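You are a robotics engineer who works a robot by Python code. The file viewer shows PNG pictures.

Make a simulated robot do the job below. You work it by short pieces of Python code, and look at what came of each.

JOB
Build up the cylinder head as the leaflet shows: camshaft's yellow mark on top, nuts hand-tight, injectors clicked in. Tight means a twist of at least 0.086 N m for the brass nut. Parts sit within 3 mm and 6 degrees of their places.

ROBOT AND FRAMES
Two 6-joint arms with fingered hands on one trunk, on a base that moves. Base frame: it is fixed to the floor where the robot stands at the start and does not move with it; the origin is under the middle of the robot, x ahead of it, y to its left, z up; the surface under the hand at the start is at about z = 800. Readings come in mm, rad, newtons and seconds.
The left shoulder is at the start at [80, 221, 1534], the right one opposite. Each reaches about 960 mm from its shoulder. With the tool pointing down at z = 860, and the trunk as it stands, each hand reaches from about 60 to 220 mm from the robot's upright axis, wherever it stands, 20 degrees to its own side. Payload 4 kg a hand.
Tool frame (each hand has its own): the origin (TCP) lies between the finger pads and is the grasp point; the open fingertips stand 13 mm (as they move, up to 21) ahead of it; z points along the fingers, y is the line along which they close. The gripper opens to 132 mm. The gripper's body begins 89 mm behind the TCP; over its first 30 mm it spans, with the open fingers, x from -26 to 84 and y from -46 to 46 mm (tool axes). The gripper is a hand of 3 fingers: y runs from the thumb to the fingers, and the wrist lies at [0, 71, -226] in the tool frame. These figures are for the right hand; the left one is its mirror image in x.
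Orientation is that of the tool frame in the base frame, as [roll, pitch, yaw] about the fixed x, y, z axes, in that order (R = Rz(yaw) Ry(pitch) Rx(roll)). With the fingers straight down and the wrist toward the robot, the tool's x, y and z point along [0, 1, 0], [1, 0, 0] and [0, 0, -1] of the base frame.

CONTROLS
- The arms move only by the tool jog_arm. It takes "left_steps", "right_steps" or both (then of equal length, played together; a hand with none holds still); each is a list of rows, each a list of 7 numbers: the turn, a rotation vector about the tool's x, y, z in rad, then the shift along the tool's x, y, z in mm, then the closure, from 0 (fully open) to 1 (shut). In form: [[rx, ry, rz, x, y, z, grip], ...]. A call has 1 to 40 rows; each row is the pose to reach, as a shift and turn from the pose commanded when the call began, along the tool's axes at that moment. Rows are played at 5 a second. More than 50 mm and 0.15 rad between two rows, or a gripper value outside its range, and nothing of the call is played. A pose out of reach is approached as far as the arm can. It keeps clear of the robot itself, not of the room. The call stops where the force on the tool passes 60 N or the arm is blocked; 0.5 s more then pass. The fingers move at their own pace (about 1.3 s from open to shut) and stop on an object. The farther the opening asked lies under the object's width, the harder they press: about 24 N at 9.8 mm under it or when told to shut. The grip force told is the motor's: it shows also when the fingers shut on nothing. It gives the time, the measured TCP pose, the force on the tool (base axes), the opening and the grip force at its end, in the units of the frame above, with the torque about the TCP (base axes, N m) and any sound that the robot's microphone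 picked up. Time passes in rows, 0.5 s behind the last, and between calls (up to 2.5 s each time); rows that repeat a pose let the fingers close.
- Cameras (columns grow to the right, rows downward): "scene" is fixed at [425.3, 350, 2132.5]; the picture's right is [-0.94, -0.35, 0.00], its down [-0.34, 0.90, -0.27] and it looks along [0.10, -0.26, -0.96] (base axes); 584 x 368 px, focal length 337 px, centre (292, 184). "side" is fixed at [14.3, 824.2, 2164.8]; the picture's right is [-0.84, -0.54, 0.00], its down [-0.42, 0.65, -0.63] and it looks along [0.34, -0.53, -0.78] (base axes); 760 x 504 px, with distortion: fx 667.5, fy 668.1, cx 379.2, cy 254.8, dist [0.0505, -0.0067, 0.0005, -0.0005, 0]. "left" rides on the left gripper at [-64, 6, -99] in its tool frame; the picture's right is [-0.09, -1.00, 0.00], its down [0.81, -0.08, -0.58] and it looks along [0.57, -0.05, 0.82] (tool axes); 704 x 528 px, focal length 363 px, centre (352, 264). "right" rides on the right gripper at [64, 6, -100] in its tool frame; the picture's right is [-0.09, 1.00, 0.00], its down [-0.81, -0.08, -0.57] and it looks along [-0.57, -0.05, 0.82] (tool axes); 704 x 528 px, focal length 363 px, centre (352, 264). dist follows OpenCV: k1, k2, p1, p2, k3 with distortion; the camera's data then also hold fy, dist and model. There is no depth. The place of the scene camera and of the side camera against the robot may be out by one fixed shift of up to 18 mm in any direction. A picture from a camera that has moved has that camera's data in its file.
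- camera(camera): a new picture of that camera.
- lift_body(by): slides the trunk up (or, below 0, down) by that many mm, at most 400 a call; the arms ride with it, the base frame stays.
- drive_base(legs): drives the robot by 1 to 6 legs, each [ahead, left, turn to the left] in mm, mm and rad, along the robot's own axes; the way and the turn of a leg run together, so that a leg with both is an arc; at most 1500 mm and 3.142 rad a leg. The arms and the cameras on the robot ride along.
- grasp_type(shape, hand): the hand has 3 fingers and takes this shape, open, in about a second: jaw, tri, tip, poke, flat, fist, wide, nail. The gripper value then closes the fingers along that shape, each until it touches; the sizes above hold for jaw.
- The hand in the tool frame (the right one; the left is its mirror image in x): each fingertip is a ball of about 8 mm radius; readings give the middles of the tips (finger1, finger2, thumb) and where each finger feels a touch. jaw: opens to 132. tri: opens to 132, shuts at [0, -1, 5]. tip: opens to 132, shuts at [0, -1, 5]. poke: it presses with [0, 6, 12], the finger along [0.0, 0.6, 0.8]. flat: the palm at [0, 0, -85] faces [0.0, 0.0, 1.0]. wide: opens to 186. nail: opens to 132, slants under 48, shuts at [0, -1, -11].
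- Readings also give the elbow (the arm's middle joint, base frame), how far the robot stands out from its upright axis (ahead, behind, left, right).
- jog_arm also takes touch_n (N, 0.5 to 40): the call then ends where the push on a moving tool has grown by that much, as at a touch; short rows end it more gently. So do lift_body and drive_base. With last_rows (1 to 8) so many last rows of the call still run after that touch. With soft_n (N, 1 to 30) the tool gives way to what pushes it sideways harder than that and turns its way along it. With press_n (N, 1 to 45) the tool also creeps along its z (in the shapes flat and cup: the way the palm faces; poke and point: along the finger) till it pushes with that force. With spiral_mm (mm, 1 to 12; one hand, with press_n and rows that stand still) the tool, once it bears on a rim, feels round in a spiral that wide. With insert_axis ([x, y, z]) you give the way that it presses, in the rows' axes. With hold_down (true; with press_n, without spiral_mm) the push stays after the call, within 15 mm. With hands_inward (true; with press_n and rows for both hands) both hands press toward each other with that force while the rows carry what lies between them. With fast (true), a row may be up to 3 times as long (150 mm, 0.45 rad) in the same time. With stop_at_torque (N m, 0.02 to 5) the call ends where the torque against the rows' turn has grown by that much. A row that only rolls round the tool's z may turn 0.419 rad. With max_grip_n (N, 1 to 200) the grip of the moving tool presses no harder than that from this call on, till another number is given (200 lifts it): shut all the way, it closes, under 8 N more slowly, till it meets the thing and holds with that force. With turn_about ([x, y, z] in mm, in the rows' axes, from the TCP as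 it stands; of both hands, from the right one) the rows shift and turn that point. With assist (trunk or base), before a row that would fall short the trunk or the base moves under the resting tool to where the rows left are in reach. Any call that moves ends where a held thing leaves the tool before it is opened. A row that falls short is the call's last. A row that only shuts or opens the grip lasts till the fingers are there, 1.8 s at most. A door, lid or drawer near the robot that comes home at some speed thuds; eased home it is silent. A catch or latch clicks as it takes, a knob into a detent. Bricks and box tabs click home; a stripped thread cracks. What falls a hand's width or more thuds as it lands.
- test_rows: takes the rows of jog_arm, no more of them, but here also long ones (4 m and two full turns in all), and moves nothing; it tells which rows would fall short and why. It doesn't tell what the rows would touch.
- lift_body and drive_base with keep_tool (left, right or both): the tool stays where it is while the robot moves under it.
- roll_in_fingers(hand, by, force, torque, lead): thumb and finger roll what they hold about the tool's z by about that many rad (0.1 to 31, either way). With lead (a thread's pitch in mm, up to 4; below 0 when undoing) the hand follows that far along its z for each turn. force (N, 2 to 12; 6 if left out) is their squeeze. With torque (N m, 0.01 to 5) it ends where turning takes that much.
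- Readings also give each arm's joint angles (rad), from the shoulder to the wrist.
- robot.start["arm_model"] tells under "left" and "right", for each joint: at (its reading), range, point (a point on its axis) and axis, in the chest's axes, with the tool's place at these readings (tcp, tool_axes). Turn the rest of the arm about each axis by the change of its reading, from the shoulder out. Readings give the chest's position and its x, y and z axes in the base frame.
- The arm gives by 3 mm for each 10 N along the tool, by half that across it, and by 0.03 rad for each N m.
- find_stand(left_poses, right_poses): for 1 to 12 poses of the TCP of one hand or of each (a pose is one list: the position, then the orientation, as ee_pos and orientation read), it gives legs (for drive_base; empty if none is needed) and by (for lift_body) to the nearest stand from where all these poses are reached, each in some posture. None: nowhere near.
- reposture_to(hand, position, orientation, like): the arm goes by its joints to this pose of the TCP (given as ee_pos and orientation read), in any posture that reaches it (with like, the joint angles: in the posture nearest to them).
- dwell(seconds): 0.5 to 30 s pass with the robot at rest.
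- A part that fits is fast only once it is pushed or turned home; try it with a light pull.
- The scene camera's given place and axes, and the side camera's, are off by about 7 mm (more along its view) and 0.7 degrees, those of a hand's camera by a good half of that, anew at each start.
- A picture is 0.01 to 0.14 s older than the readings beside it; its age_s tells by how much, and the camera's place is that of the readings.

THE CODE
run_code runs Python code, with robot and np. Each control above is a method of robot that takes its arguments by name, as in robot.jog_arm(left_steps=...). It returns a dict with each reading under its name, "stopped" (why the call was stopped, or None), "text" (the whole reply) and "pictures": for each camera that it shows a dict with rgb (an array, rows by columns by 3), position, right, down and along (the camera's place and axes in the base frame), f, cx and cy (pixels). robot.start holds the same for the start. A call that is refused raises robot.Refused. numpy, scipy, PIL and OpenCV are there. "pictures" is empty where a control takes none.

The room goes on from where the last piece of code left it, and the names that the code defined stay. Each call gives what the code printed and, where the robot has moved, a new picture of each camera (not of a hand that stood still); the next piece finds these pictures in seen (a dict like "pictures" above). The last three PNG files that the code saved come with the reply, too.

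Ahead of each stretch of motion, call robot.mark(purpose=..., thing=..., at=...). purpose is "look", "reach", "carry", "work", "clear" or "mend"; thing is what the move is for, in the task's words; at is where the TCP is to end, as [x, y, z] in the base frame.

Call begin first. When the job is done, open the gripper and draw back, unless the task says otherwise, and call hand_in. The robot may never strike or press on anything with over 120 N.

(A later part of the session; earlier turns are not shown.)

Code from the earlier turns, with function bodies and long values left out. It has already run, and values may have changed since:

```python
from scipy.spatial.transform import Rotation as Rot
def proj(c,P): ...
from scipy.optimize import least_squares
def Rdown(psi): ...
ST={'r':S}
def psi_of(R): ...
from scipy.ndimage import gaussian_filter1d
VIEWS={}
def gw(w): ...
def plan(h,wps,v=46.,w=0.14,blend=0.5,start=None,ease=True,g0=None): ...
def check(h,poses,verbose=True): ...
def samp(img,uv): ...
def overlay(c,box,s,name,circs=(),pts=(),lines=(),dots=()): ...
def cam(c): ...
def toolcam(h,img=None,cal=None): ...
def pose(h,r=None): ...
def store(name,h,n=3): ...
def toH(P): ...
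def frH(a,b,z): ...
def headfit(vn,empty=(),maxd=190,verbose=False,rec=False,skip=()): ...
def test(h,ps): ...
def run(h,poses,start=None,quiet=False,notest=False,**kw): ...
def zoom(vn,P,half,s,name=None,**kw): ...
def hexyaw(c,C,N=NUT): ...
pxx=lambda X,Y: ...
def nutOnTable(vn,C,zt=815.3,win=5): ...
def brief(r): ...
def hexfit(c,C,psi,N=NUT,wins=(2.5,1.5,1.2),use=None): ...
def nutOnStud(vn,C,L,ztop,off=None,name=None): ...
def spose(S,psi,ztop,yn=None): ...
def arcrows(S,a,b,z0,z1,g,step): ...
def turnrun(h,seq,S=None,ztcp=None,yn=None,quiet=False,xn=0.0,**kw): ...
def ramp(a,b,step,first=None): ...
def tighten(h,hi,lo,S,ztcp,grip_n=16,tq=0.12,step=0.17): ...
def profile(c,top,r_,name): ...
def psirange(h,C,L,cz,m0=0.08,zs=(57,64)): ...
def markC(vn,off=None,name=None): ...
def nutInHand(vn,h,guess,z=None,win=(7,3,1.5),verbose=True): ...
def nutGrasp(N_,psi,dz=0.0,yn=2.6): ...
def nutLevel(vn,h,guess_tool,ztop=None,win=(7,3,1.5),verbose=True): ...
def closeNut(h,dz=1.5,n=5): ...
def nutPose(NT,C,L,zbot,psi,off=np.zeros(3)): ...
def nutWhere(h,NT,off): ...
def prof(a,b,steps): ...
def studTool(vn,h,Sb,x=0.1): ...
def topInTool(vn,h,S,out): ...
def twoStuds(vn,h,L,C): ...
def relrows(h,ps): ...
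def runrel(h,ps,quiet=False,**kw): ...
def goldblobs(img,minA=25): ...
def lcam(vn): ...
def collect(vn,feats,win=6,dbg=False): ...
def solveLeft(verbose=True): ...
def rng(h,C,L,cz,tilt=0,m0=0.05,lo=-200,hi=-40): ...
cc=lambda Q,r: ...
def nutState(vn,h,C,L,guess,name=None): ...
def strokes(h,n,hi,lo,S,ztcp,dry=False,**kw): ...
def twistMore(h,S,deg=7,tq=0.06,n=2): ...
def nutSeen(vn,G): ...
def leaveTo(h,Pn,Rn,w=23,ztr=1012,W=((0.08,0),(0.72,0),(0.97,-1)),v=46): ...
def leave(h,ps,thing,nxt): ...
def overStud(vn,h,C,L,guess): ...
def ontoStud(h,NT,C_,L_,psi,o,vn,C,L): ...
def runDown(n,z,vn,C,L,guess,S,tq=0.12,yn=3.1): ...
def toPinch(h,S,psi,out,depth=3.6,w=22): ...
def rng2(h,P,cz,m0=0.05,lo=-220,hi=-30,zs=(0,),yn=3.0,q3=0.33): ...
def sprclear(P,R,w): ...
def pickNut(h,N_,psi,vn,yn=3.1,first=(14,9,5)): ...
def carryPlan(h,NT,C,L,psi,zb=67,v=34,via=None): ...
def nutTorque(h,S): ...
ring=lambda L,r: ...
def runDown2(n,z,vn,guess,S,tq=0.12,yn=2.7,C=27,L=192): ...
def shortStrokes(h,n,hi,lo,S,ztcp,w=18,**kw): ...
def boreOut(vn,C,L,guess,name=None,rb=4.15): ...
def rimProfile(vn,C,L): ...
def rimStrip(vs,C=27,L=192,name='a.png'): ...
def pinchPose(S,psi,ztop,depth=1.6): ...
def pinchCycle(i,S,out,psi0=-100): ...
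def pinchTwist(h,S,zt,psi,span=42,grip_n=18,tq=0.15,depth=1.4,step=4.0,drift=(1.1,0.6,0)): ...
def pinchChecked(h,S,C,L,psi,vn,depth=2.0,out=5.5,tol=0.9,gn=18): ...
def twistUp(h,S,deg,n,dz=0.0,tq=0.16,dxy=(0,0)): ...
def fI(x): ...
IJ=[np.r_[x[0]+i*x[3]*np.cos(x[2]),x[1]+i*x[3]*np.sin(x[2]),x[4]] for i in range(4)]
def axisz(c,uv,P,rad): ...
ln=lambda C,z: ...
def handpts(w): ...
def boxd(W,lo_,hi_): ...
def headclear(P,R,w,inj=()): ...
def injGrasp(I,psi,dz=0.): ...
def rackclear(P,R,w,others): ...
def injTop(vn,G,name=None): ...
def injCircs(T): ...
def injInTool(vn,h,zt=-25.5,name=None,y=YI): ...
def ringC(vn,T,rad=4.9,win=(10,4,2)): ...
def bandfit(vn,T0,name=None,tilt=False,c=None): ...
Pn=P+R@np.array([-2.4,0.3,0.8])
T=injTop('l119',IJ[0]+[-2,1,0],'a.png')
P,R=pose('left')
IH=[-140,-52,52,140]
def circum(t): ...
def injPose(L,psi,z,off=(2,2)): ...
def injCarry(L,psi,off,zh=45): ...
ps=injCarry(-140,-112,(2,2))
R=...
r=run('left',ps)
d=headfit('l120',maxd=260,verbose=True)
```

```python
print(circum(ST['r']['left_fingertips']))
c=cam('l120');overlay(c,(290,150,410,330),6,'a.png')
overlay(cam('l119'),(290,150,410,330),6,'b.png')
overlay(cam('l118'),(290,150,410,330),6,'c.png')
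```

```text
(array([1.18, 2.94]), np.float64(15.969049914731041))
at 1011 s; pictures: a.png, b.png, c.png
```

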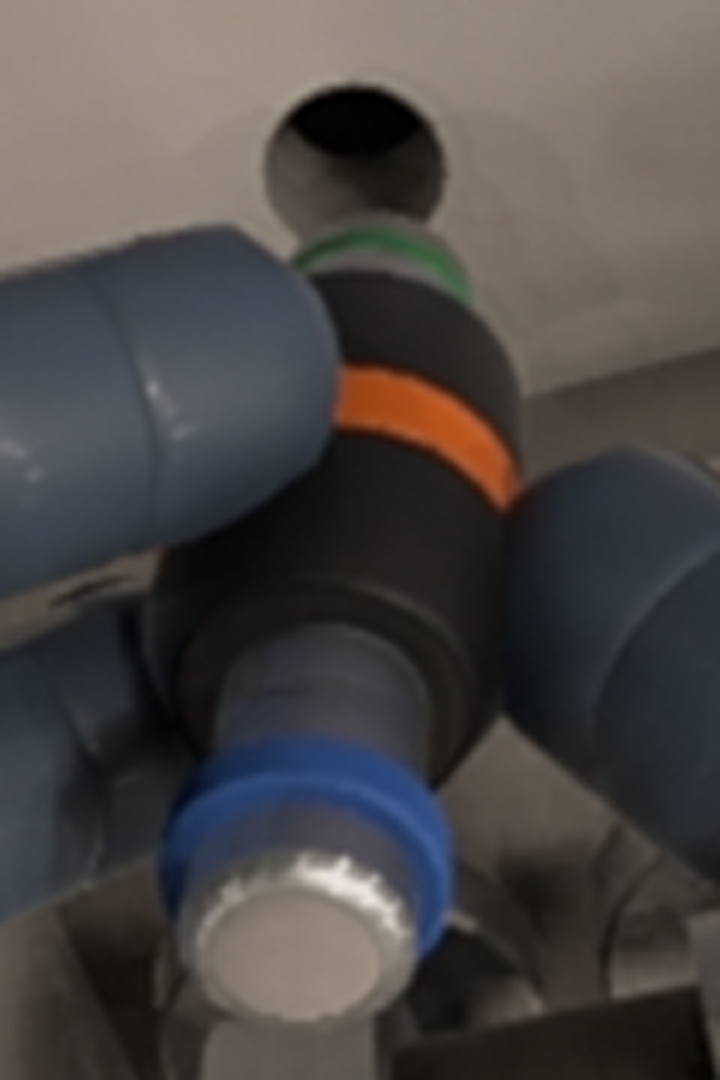

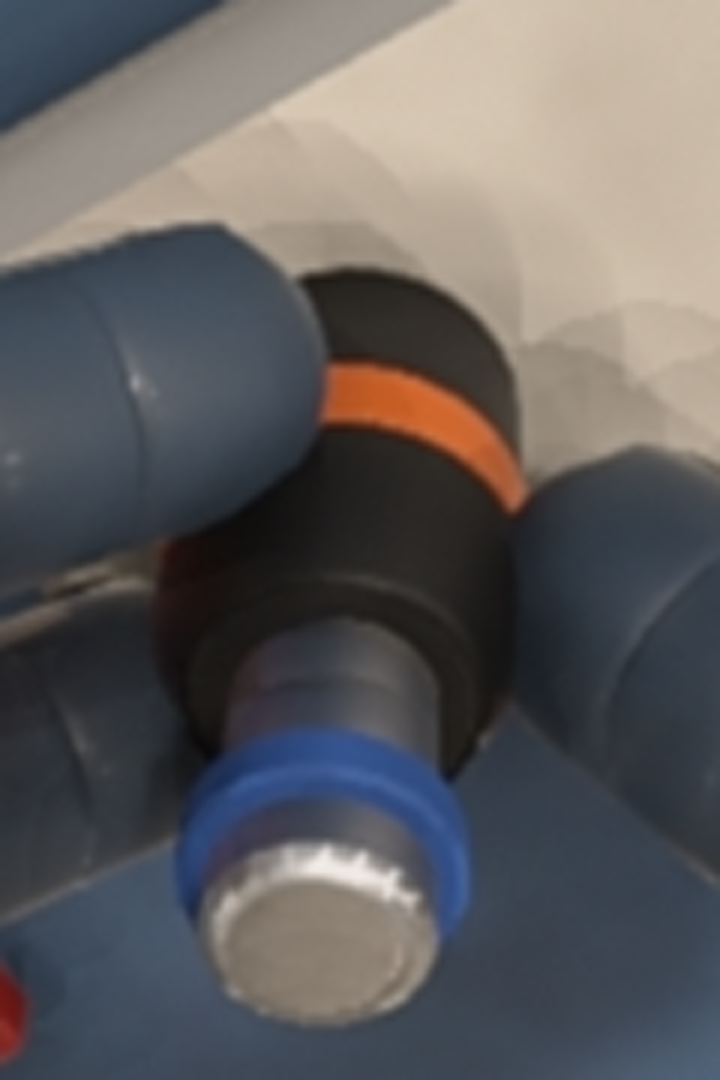

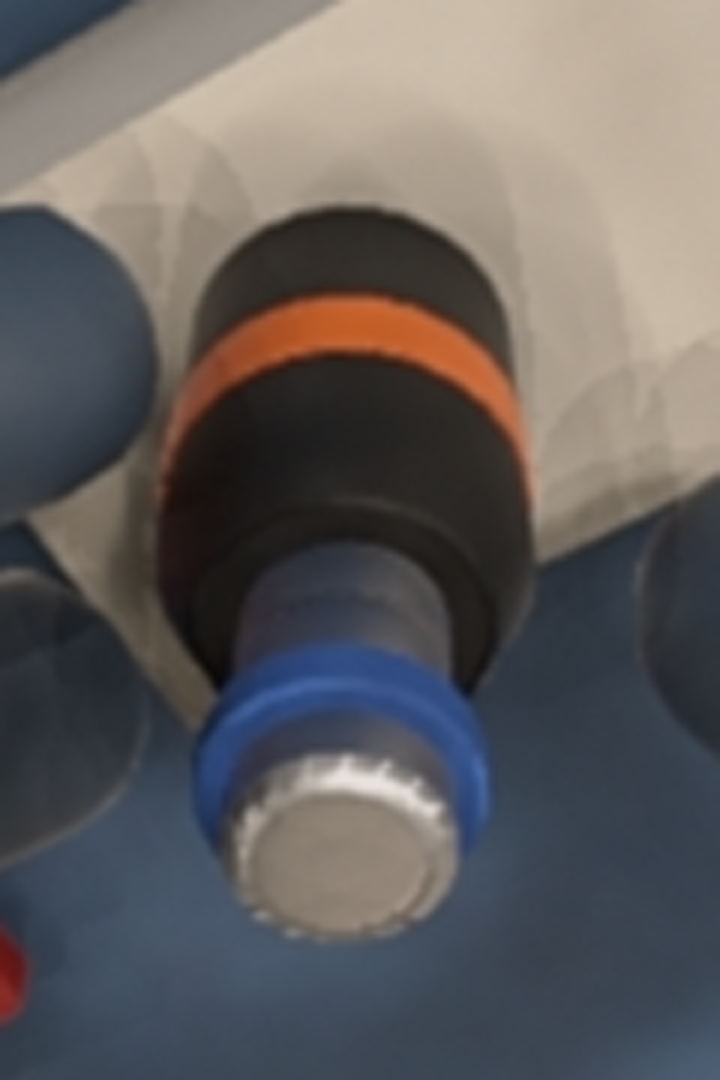

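```python
IM={'top':[0,4.0,(0,360)],'rim':[1.2,5.4,(-70,70)],'b1':[4.6,7,(110,250)],'b2':[7.5,7,(115,245)],'o1':[30.1,10.25,(120,240)],'o2':[36.7,10.25,(120,240)],'bot':[50.2,10.2,(120,240)]}
def injFrame(x):
    a=np.array([x[2],x[3],1.]);a/=np.linalg.norm(a);C=np.array([x[0],x[1],3.5]);T=C-a*x[4]
    e1=np.cross([0,1,0],a);e1/=np.linalg.norm(e1);return T,a,e1,np.cross(a,e1)
def ringpts(x,s,rad,th):
    T,a,e1,e2=injFrame(x);return T+s*a+rad*(np.outer(np.cos(th),e1)+np.outer(np.sin(th),e2))
def edges(c,x,M,wn,held):
    out={}
    for k,(s,rad,arc) in M.items():
        if held and k in('o1','o2'): arc=(188,240)
        if held and k=='bot': arc=(170,240)
        if held and k=='g': arc=(165,225)
        th=np.radians(np.linspace(*arc,24));uv=proj(c,ringpts(x,s,rad,th));tg=proj(c,ringpts(x,s,rad,th+0.01))-uv
        nr=np.c_[tg[:,1],-tg[:,0]];nr/=np.linalg.norm(nr,axis=1)[:,None]
        t=np.arange(-wn-1,wn+1.01,0.125);v=samp(c['rgb'],uv[:,None,:]+t[None,:,None]*nr[:,None,:])
        g=np.linalg.norm(gaussian_filter1d(v,4,axis=1,order=1),axis=2);g[:,:8]=-1;g[:,-8:]=-1;kk=g.argmax(1)
        ok=(kk>8)&(kk<len(t)-9);out[k]=(th[ok],(uv+t[kk][:,None]*nr)[ok],nr[ok])
    return out
def res(c,x,M,E): return np.concatenate([((proj(c,ringpts(x,M[k][0],M[k][1],th))-e)*nr).sum(1) for k,(th,e,nr) in E.items() if len(th)])
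def drawInj(c,x,M,name,E=None,box=(290,150,410,330)):
    L=[ringpts(x,s,rad,np.radians(np.linspace(*arc,40))) for s,rad,arc in M.values()]
    overlay(c,box,6,name,lines=L,dots=[p for v in (E or {}).values() for p in v[1]])
c=toolcam('left',VIEWS['l118']['rgb']);x=np.array([-2.5,2.68,0,0,27.6])
drawInj(c,x,IM,'a.png',edges(c,x,IM,1.5,False))
```

```text
at 1011 s; pictures: a.png
```

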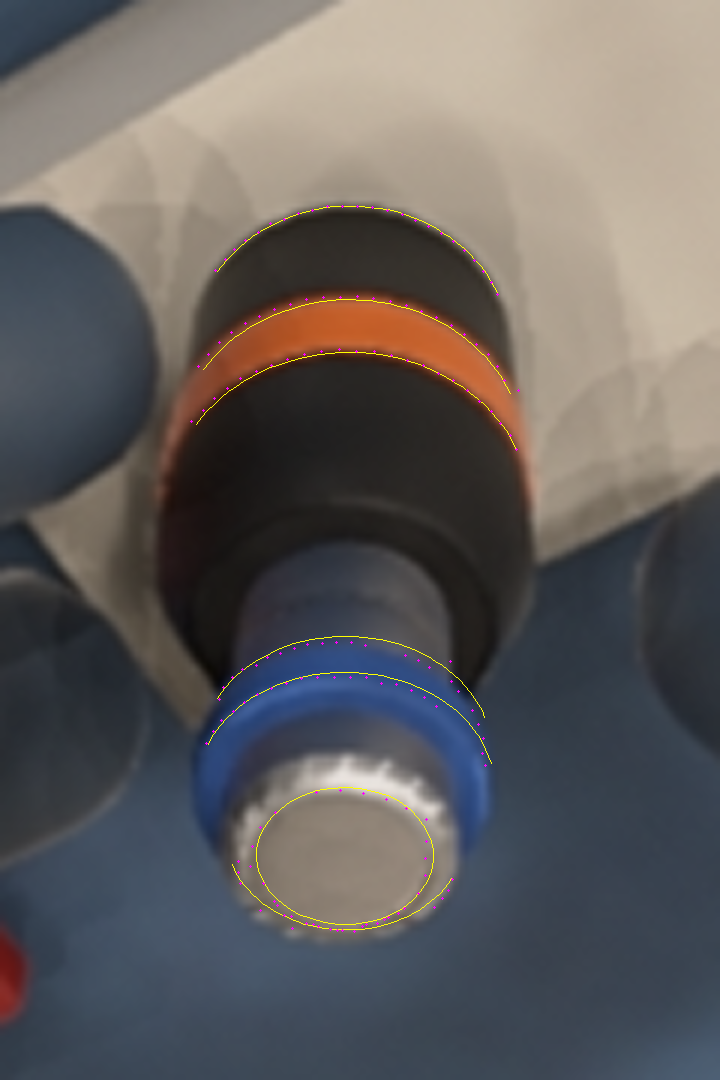

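```python
IM={'rim':[1.0,5.4,(-75,75)],'b1':[5.0,6.8,(80,125)],'b1r':[5.0,6.8,(235,280)],'b2':[7.0,6.8,(150,210)],'o1':[30.1,10.25,(120,240)],'o2':[36.7,10.25,(120,240)],'bot':[50.2,10.2,(120,240)]}
c=toolcam('left',VIEWS['l118']['rgb']);x=np.array([-2.2,2.68,0,0,27.5])
for wn in(2.5,1.5,1.2):
    E=edges(c,x,IM,wn,False);K=list(IM)
    def mk(p):
        M={k:[p[2+2*i],p[3+2*i],IM[k][2]] for i,k in enumerate(K)};M['b1r'][:2]=M['b1'][:2];return np.array([p[0],p[1],0,0,27.5]),M
    p0=np.r_[x[:2],np.array([IM[k][:2] for k in K]).ravel()]
    if wn==2.5: pp=p0.copy()
    s=least_squares(lambda p:np.r_[res(c,*mk(p),E)/0.3,(p-pp)/np.r_[0.5,2,np.tile([1,0.3],len(K))]],p0,loss='cauchy');x,IM=mk(s.x)
print(x,{k:np.round(v[:2],2) for k,v in IM.items()})
drawInj(c,x,IM,'a.png',E)
def injfit(vn,x0=None,name=None,held=True,zt=None,M=None):
    M=M or IM;c=toolcam('left',VIEWS[vn]['rgb']);cc=circum(VIEWS[vn]['tips'])[0]
    x=np.array([cc[0],cc[1],0,0,28.5]) if x0 is None else np.array(x0,float);zt=x[4] if zt is None else zt
    for wn in(4,3,2,1.5,1.2):
        E=edges(c,x,M,wn,held)
        s=least_squares(lambda p:np.r_[res(c,p,M,E)/0.3,(p[0]-cc[0])/0.2,(p[4]-zt)/1.0],x,loss='cauchy',x_scale=[1,1,.02,.02,1]);x=s.x
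    T,a,_,_=injFrame(x);print(vn,'centre',x[:2],'cc',cc,'tilt deg',np.degrees(x[2:4]),'zt %.1f'%x[4],'top',T,'nozzle',T+66*a,'rms %.2f'%np.sqrt(np.mean(res(c,x,M,E)**2)))
    if name: drawInj(c,x,M,name,E)
    return x
x119=injfit('l119',name='b.png');x120=injfit('l120',x0=[1.2,2.9,0,-0.05,28.5],name='c.png')
```

```text
[-2.4   2.85  0.    0.   27.5 ] {'rim': array([1.85, 6.01]), 'b1': array([4.58, 6.94]), 'b1r': array([4.58, 6.94]), 'b2': array([7.59, 6.59]), 'o1': array([30.03, 10.43]), 'o2': array([36.58, 10.57]), 'bot': array([49.9 , 10.34])}
l119 centre [1.6 2.2] cc [2.04 2.06] tilt deg [-1.85  0.25] zt 28.6 top [  2.53   2.08 -25.07] nozzle [ 0.4   2.36 40.89] rms 0.40
l120 centre [0.71 2.91] cc [1.18 2.94] tilt deg [-0.93 -3.02] zt 30.2 top [  1.2    4.5  -26.61] nozzle [ 0.13  1.02 39.29] rms 0.33
at 1011 s; pictures: a.png, b.png, c.png
```

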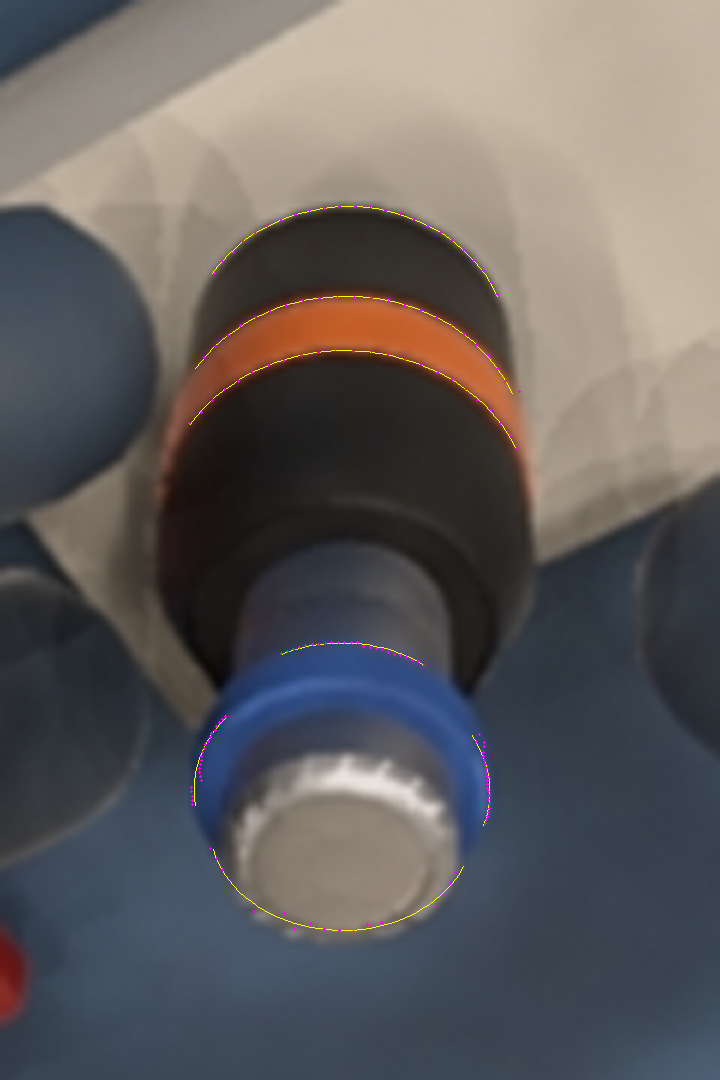

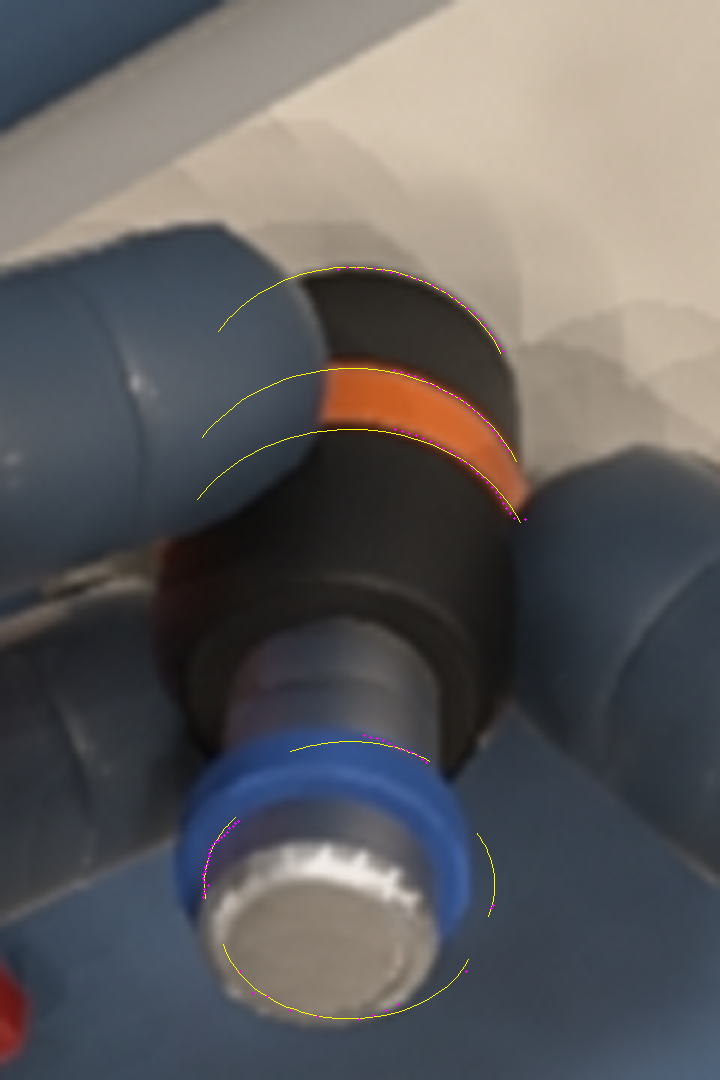

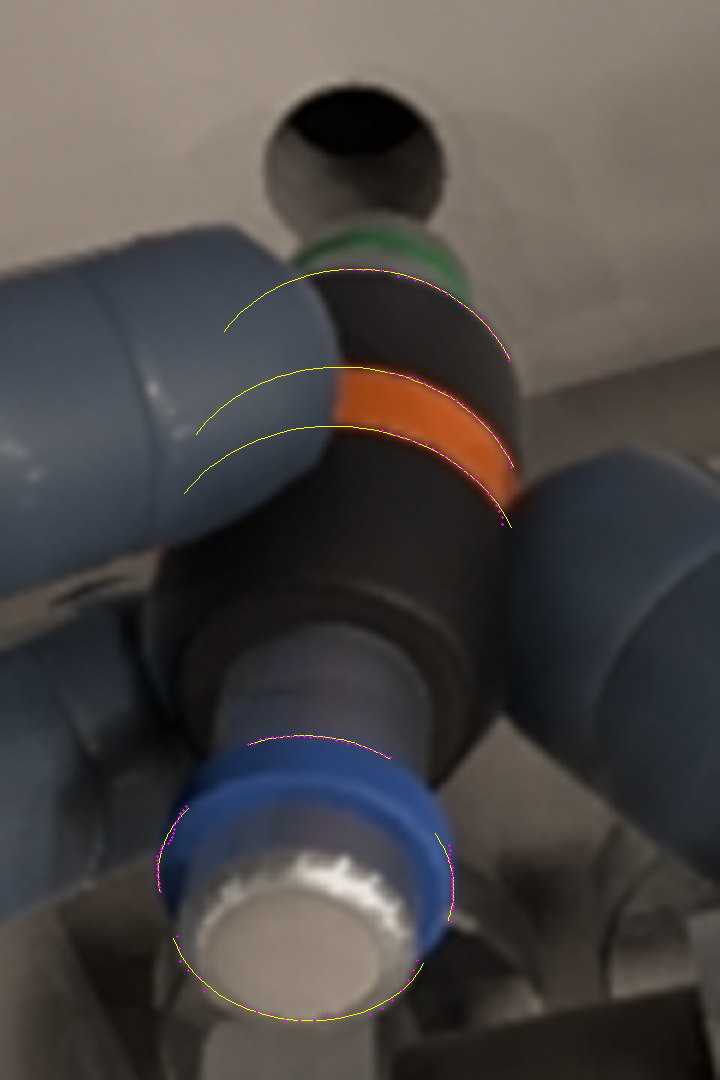

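```python
def injTarget(x,L,psi,h,d=np.zeros(3),s=66.):
    """pose with injector axis vertical, point s below its top at h over the hole"""
    T,a,_,_=injFrame(x);R0=Rdown(psi)
    ax=np.cross(a,[0,0,1]);R=R0@Rot.from_rotvec(ax/max(np.linalg.norm(ax),1e-9)*np.arccos(a[2])).as_matrix()
    return frH(-68,L,-18)+d+[0,0,h]-R@(T+s*a),R
xi=x120.copy();xi[2]*=0.6
P1,R1=injTarget(xi,-140,-112,3.5,d);print(P1,R1@injFrame(xi)[1],pose('left')[0])
ps=plan('left',[(P1,R1,1.0)],v=10);check('left',ps)
Ps,Rs=injTarget(xi,-140,-112,0,d,50);check('left',[(Ps,Rs,1)]);print(headclear(Ps,Rs,14),headclear(Ps,Rs,30))
r=run('left',ps);brief(r)
store('l121','left');d=headfit('l121',maxd=260,verbose=True,skip=('i1',));x121=injfit('l121',x120,'b.png')
zoom('l121',frH(-68,-140,-18),45,10,'a.png',circs=[(frH(-68,-140,-18)+d,7.2)])
```

```text
[ 551.75 -122.67  927.31] [-0. -0. -1.] [ 551.64 -123.61  949.27]
4 rows; min margin 0.12 j5 at row 0; elbow min 1084; max joint step 0.02
1 rows; min margin 0.19 j5 at row 0; elbow min 1082; max joint step 0.00
(8.7, 'deck') (5.8, 'deck')
left t 1013.0 stop: None P [ 551.93 -122.64  927.29] psi -111.96 z [-0.0109, -0.0528] inn [ 0.76  0.16 -0.1 ] F [-0.2, -0.6, -0.9] T [0.03, 0.02, 0.02] w 13.5 gf 23.9
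   tips [[-11.9, 12.1, 4.0], [12.3, 14.4, 4.1], [0.2, -13.0, 2.7]] chest z 1395.3 {'left_touch': [[-5.9, 8.8, 4.3], [7.4, 11.7, 5.5], [0.3, -6.7, 2.6]]}
['clock: 1013.0', "left joints allow a turn about the tool's z of: [1.396, -0.175]"]
   headfit [ 1.17  1.14 -0.9 ] yaw -0.04 deg ['h2b', 'h3b', 'i2'] rms 0.30 [[-0.5109217448132313, 0.08841146212802185], [0.2297749710411381, -0.4152670196292831], [0.028431349422930907, 0.18967931122170967]]
l121 centre [0.51 2.77] cc [1.18 2.94] tilt deg [-0.52 -2.44] zt 30.5 top [  0.79   4.06 -26.98] nozzle [ 0.19  1.26 38.96] rms 0.35
at 1013 s; pictures: scene, left, side, b.png, a.png
```

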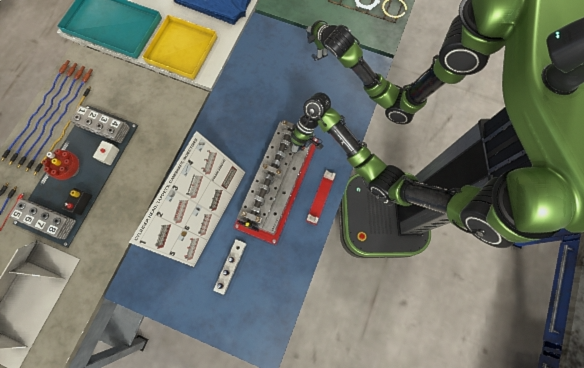

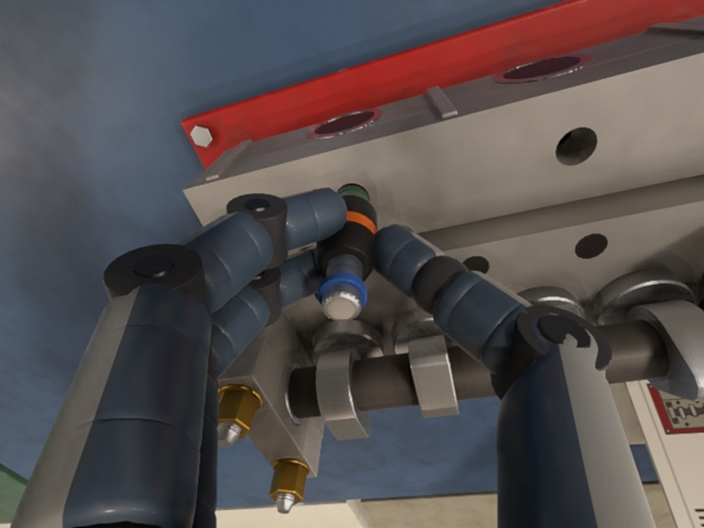

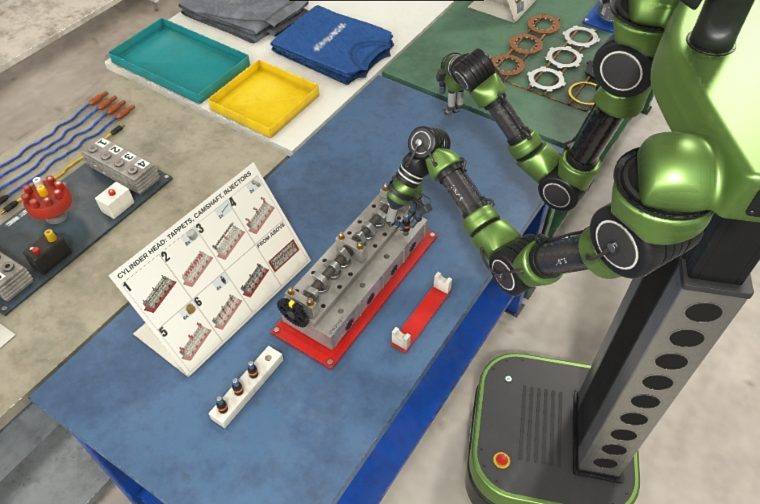

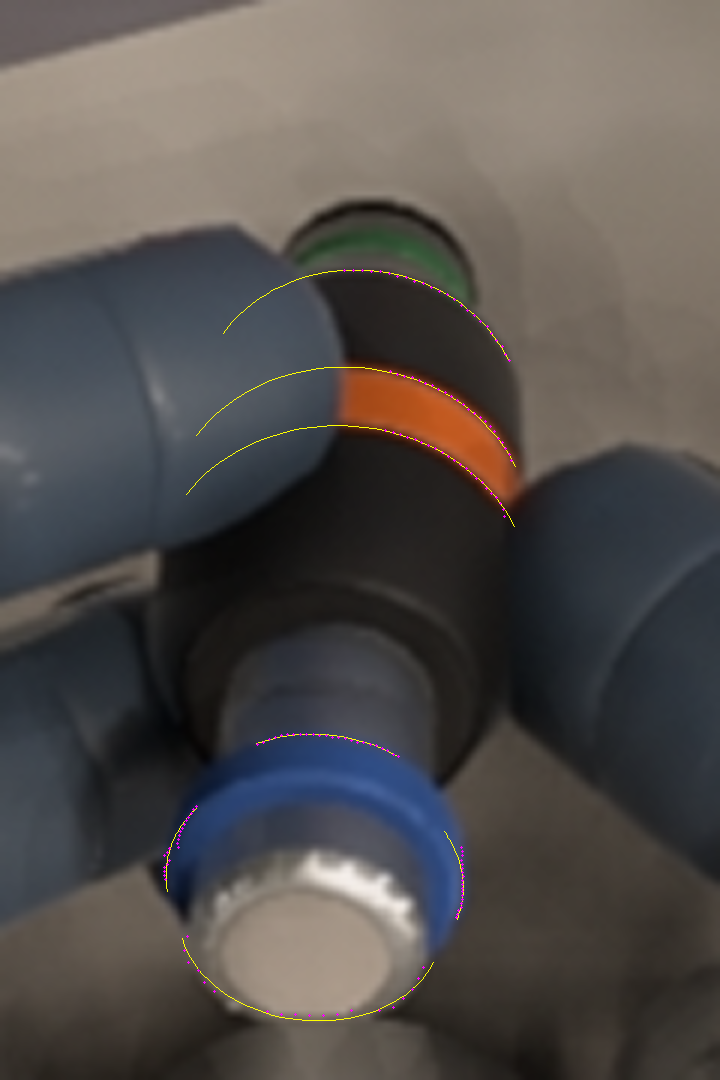

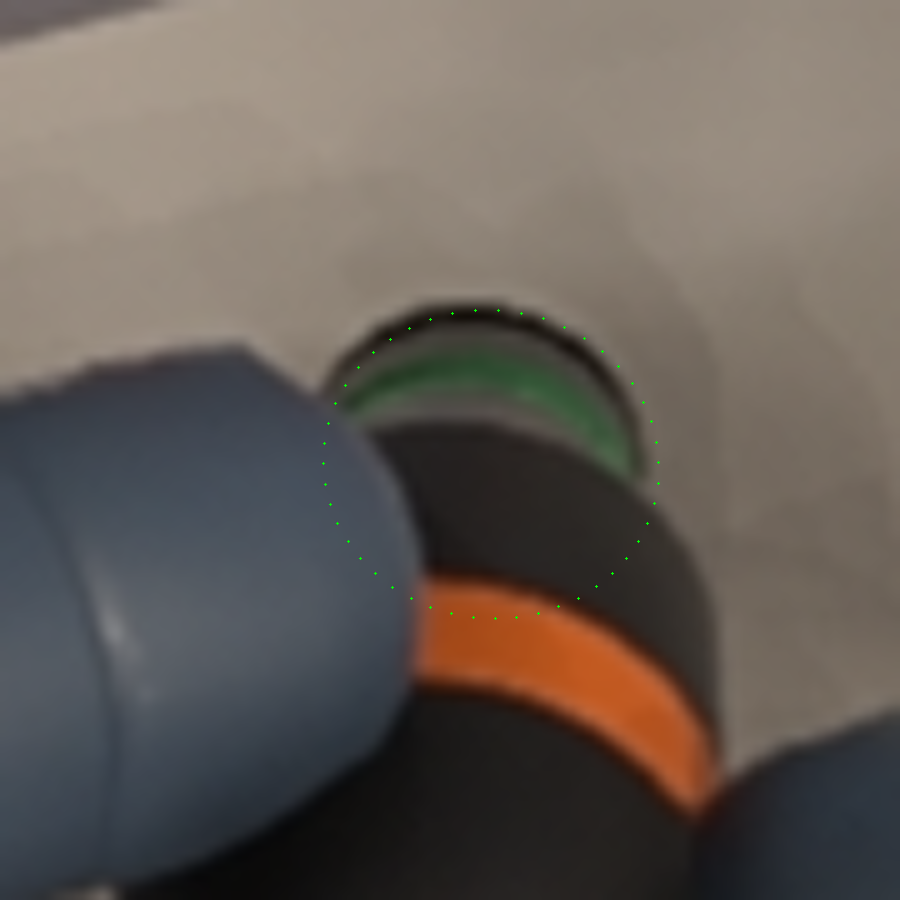

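```python
P,R=pose('left');print(toH(P))
ps=[(P+[0,0,-z],R,1.0) for z in (4,8,11,14,16,18,20,22)]
r=runrel('left',ps,touch_n=5);brief(r);print(toH(pose('left')[0]))
store('l122','left');d=headfit('l122',maxd=260,verbose=True,skip=('i1',));x122=injfit('l122',x121,'b.png')
```

```text
[ -67.55 -136.     24.16]
left t 1015.3 stop: stopped in row 8 (left hand): the force on the tool changed by as much as was asked; the commanded pose now lies on the row's line, as far along as the tool got P [ 552.02 -122.7   909.89] psi -111.90 z [-0.0109, -0.053] inn [ 0.31 -0.38  0.22] F [-1.1, -0.8, -0.6] T [0.01, -0.01, -0.03] w 13.5 gf 24.4
   tips [[-11.9, 12.1, 4.0], [12.3, 14.4, 4.1], [0.2, -13.0, 2.7]] chest z 1395.2 {'left_touch': [[-7.6, 9.3, 4.1], [8.3, 11.3, 4.3], [-0.1, -7.0, 3.6]], 'heard': 'snap', 'stopped in row 8 (left hand)': "the force on the tool changed by as much as was asked; the commanded pose now lies on the row's line, as far along as the tool got"}
['clock: 1015.3', "left joints allow a turn about the tool's z of: [1.396, -0.349]", 'heard: snap', "stopped in row 8 (left hand): the force on the tool changed by as much as was asked; the commanded pose now lies on the row's line, as far along as the tool got"]
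[ -67.45 -136.06    6.76]
   headfit [0.61 0.74 0.2 ] yaw -0.14 deg ['h1b', 'h3b', 'i2'] rms 0.11 [[0.07927127821221802, 0.1296180168691876], [-0.09071230055837987, 0.055671772273854], [0.006369501024778401, -0.18224163557741233]]
l122 centre [1.17 2.76] cc [1.18 2.94] tilt deg [-0.9  -3.01] zt 29.2 top [  1.62   4.29 -25.66] nozzle [ 0.59  0.83 40.24] rms 0.24
at 1015 s; pictures: scene, left, side, b.png
```

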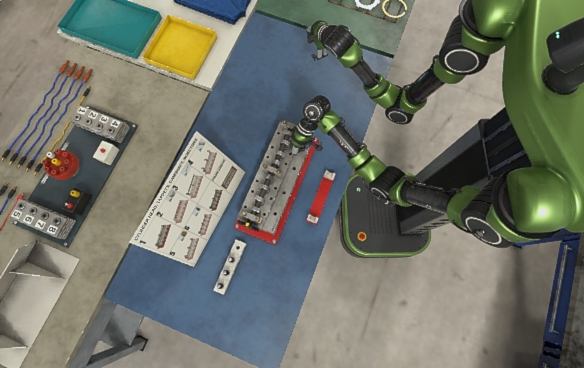

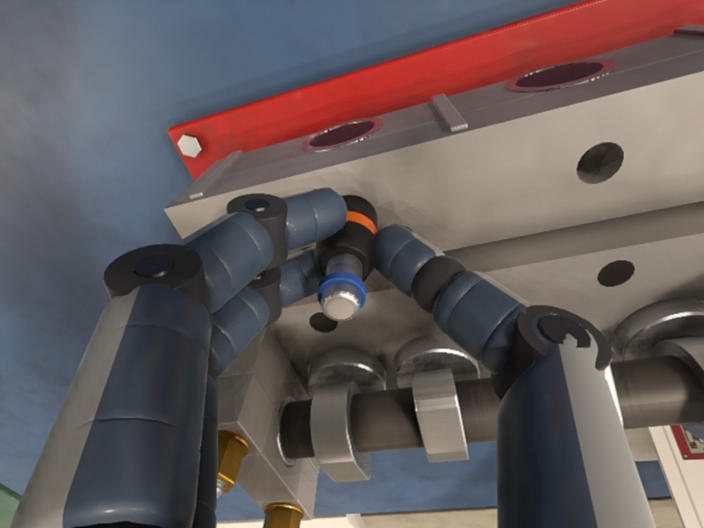

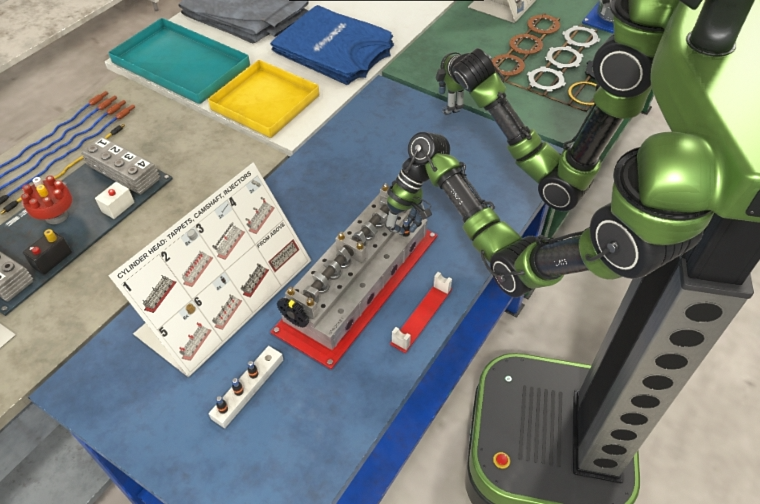

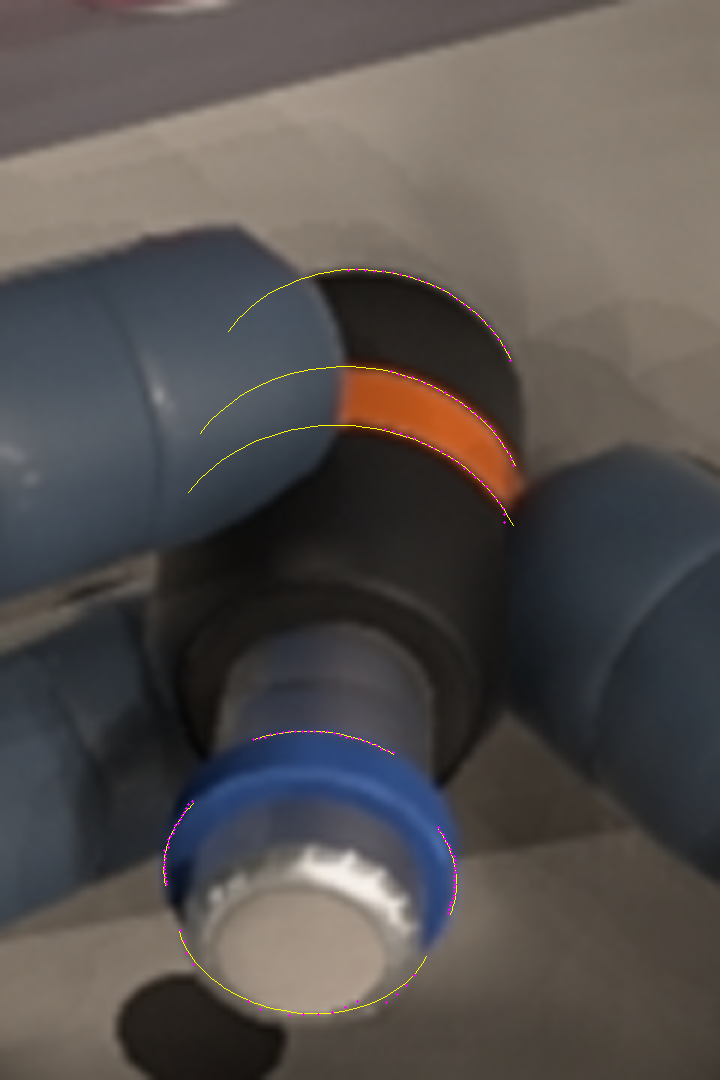

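```python
P,R=pose('left')
robot.mark(purpose='work',thing='injector',at=[float(x) for x in P+[0,0,1.5]])
r=runrel('left',[(P+[0,0,z],R,1.0) for z in (0.7,1.4,2.0,2.5,3.0,3.5,4.0)],touch_n=3);brief(r);print(toH(pose('left')[0]))
store('l123','left');d=headfit('l123',maxd=260,skip=('i1',));x123=injfit('l123',x122,'b.png')
```

```text
left t 1016.7 stop: stopped in row 4 (left hand): the force on the tool changed by as much as was asked; the commanded pose now lies on the row's line, as far along as the tool got P [ 552.28 -122.9   909.95] psi -111.86 z [-0.0108, -0.0531] inn [-0.32 -0.32  0.14] F [-0.6, 1.4, -2.4] T [0.04, -0.01, 0.0] w 13.6 gf 24.1
   tips [[-12.8, 11.4, 4.1], [12.3, 14.4, 4.1], [0.2, -13.0, 2.7]] chest z 1395.4 {'left_touch': [[-6.6, 9.3, 4.9], [8.0, 10.3, 4.1], [-0.2, -8.0, 3.5]], 'stopped in row 4 (left hand)': "the force on the tool changed by as much as was asked; the commanded pose now lies on the row's line, as far along as the tool got"}
['clock: 1016.7', "left joints allow a turn about the tool's z of: [1.396, -0.349]", "stopped in row 4 (left hand): the force on the tool changed by as much as was asked; the commanded pose now lies on the row's line, as far along as the tool got"]
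[ -67.19 -136.26    6.82]
   headfit [0.92 0.68 0.18] yaw -0.12 deg ['h1b', 'h3b', 'i2'] rms 0.09 
l123 centre [1.06 2.6 ] cc [0.93 3.05] tilt deg [-0.88 -2.94] zt 29.4 top [  1.51   4.11 -25.81] nozzle [ 0.5   0.72 40.09] rms 0.33
at 1017 s; pictures: scene, side, b.png
```

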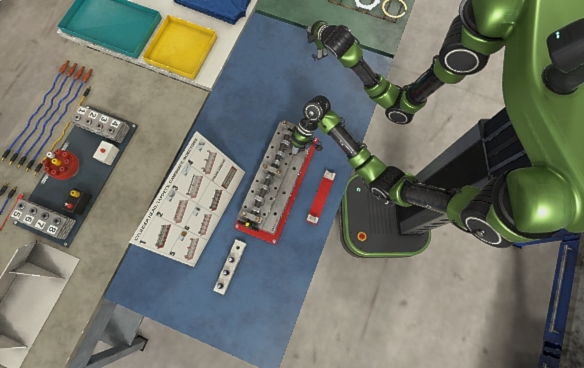

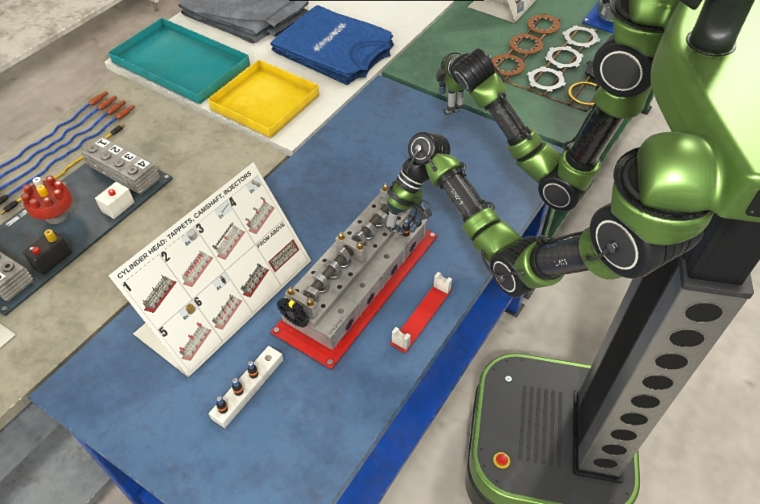

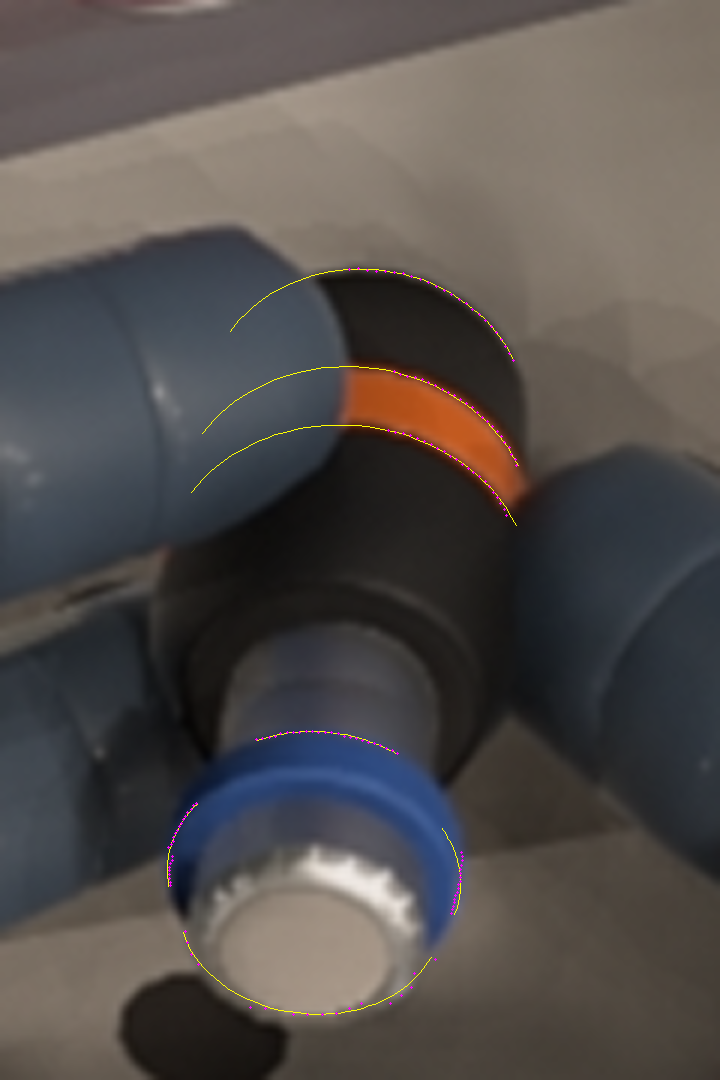

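```python
def injReturn(i,psi,dz=44):
    P,R=pose('left');Ph,Rh=injGrasp(IJ[i],psi,dz);L=toH(P)[1];p0=psi_of(R);g=gw(28)
    a=[(P,R,g)]+plan('left',[(P+[0,0,44],Rdown(p0),g),(frH(-75,min(L+60,200),68 if L<100 else 76),Rdown(p0),g),(frH(-70,262,78),Rdown((p0+psi)/2),g),(Ph+[-12,-10,22],Rh,g),(Ph,Rh,g)],v=42,blend=0.4,g0=g)
    return a
ps=injReturn(1,-125);check('left',ps);print(test('left',ps))
for p,R,g in ps: print(np.round(toH(p)),round(psi_of(R)),'spr %.0f'%sprclear(p,R,28),'head',headclear(p,R,28,[-140]),'rack',rackclear(p,R,28,IJ[1:]))
Pg,Rg=injGrasp(IJ[1],-125,0);check('left',[(Pg,Rg,0)]);print(rackclear(Pg,Rg,28,IJ[2:]))
```

```text
17 rows; min margin 0.10 j5 at row 3; elbow min 1062; max joint step 0.24
True
[ -67. -136.    7.] -112 spr 296 head (0.4, 'inj-140') rack 99.0
[ -67. -135.   30.] -112 spr 297 head (0.2, 'inj-140') rack 99.0
[ -70. -116.   56.] -112 spr 281 head (9.9, 'inj-140') rack 99.0
[-74. -78.  66.] -112 spr 246 head (30.9, 'inj-140') rack 99.0
[-74. -38.  69.] -113 spr 209 head (22.5, 'nut0') rack 99.0
[-74.   2.  70.] -113 spr 171 head (25.7, 'nut0') rack 99.0
[-73.  42.  71.] -114 spr 134 head (29.0, 'nut0') rack 99.0
[-73.  82.  73.] -115 spr 99 head (43.8, 'cam') rack 99.0
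[-72. 122.  74.] -116 spr 68 head (35.9, 'nut192') rack 99.0
[-71. 163.  75.] -117 spr 41 head (19.8, 'nut192') rack 99.0
[-71. 203.  76.] -117 spr 28 head (27.8, 'spr') rack 99.0
[-70. 243.  77.] -118 spr 35 head (31.4, 'nut192') rack 99.0
[-57. 275.  68.] -120 spr 27 head (27.1, 'spr') rack 99.0
[-32. 302.  50.] -122 spr 30 head (30.1, 'spr') rack 74.0
[ -8. 327.  31.] -124 spr 41 head (41.3, 'spr') rack 42.4
[ 14. 350.   8.] -125 spr 63 head (63.0, 'cam') rack 19.3
[ 22. 356.  -5.] -125 spr 70 head (69.9, 'cam') rack 13.0
1 rows; min margin 0.58 j3 at row 0; elbow min 1167; max joint step 0.00
10.4
at 1017 s; pictures: scene, side
```

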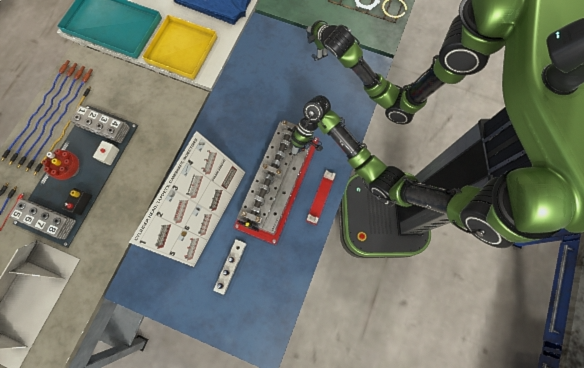

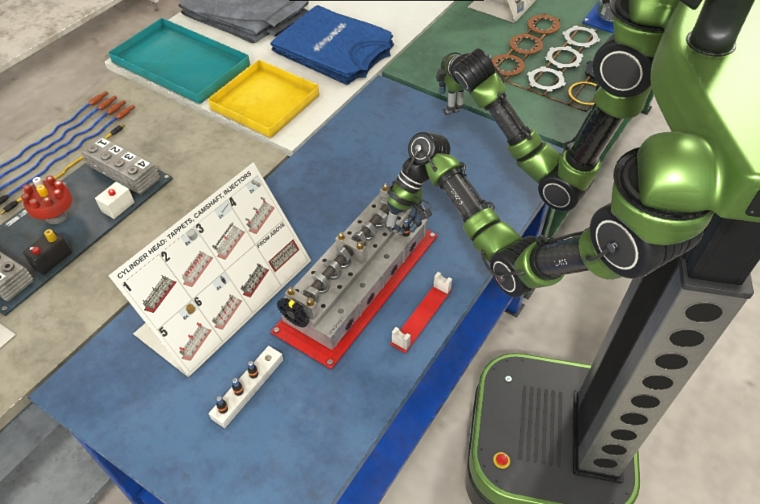

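```python
def injReturn(i,psi,dz=44):
    P,R=pose('left');Ph,Rh=injGrasp(IJ[i],psi,dz);L=toH(P)[1];p0=psi_of(R);g=gw(28);R0=Rdown(p0)
    a=[(P,R,g),(P+[0,0,16],R,g),(P+[0,0,42],R0,g)]+plan('left',[(P+[0,0,56],R0,g),(frH(-75,min(L+60,200),70 if L<100 else 76),R0,g),(frH(-70,262,78),Rdown((p0+psi)/2),g),(Ph+[-12,-10,22],Rh,g),(Ph,Rh,g)],v=42,blend=0.4,g0=g,start=(P+[0,0,42],R0))
    return a
ps=injReturn(1,-125);check('left',ps)
r=leave('left',ps,'injector','injector');brief(r)
store('l124','left');T=injTop('l124',IJ[1],'a.png');injTop('l124',IJ[2]);injTop('l124',IJ[3])
```

```text
18 rows; min margin 0.09 j5 at row 3; elbow min 1063; max joint step 0.24
left t 1017.8 stop: None P [ 552.26 -122.94  910.04] psi -111.85 z [-0.0109, -0.0532] inn [-0.08 -0.27  0.57] F [-0.8, 0.8, 0.0] T [-0.01, -0.01, -0.02] w 29.2 gf 0.0
   tips [[-11.7, 22.0, 5.4], [11.6, 21.7, 5.4], [0.2, -21.8, 3.1]] chest z 1395.3 {'left_mean force': [-0.27, 0.13, -0.4], 'right_mean force': [-0.06, 0.08, 0.07]}
left t 1022.4 stop: None P [652.14 367.49 899.17] psi -124.85 z [-0.0009, -0.0021] inn [ 1.18 -0.54  0.96] F [0.5, 0.4, 0.1] T [0.03, 0.01, -0.03] w 28.2 gf 0.1
   tips [[-11.7, 22.0, 5.4], [11.6, 21.7, 5.4], [-1.0, -22.5, 4.9]] chest z 1395.0 {}
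['clock: 1022.4', "left joints allow a turn about the tool's z of: [0.349, -0.698]"]
l124 top [649.72 367.64 880.  ] [ 5.08  0.26 63.  ]
l124 top [650.72 417.11 880.  ] [ 5.06  0.29 62.  ]
l124 top [651.65 467.46 880.  ] [ 4.6   0.24 58.  ]
at 1022 s; pictures: scene, left, side, a.png
```

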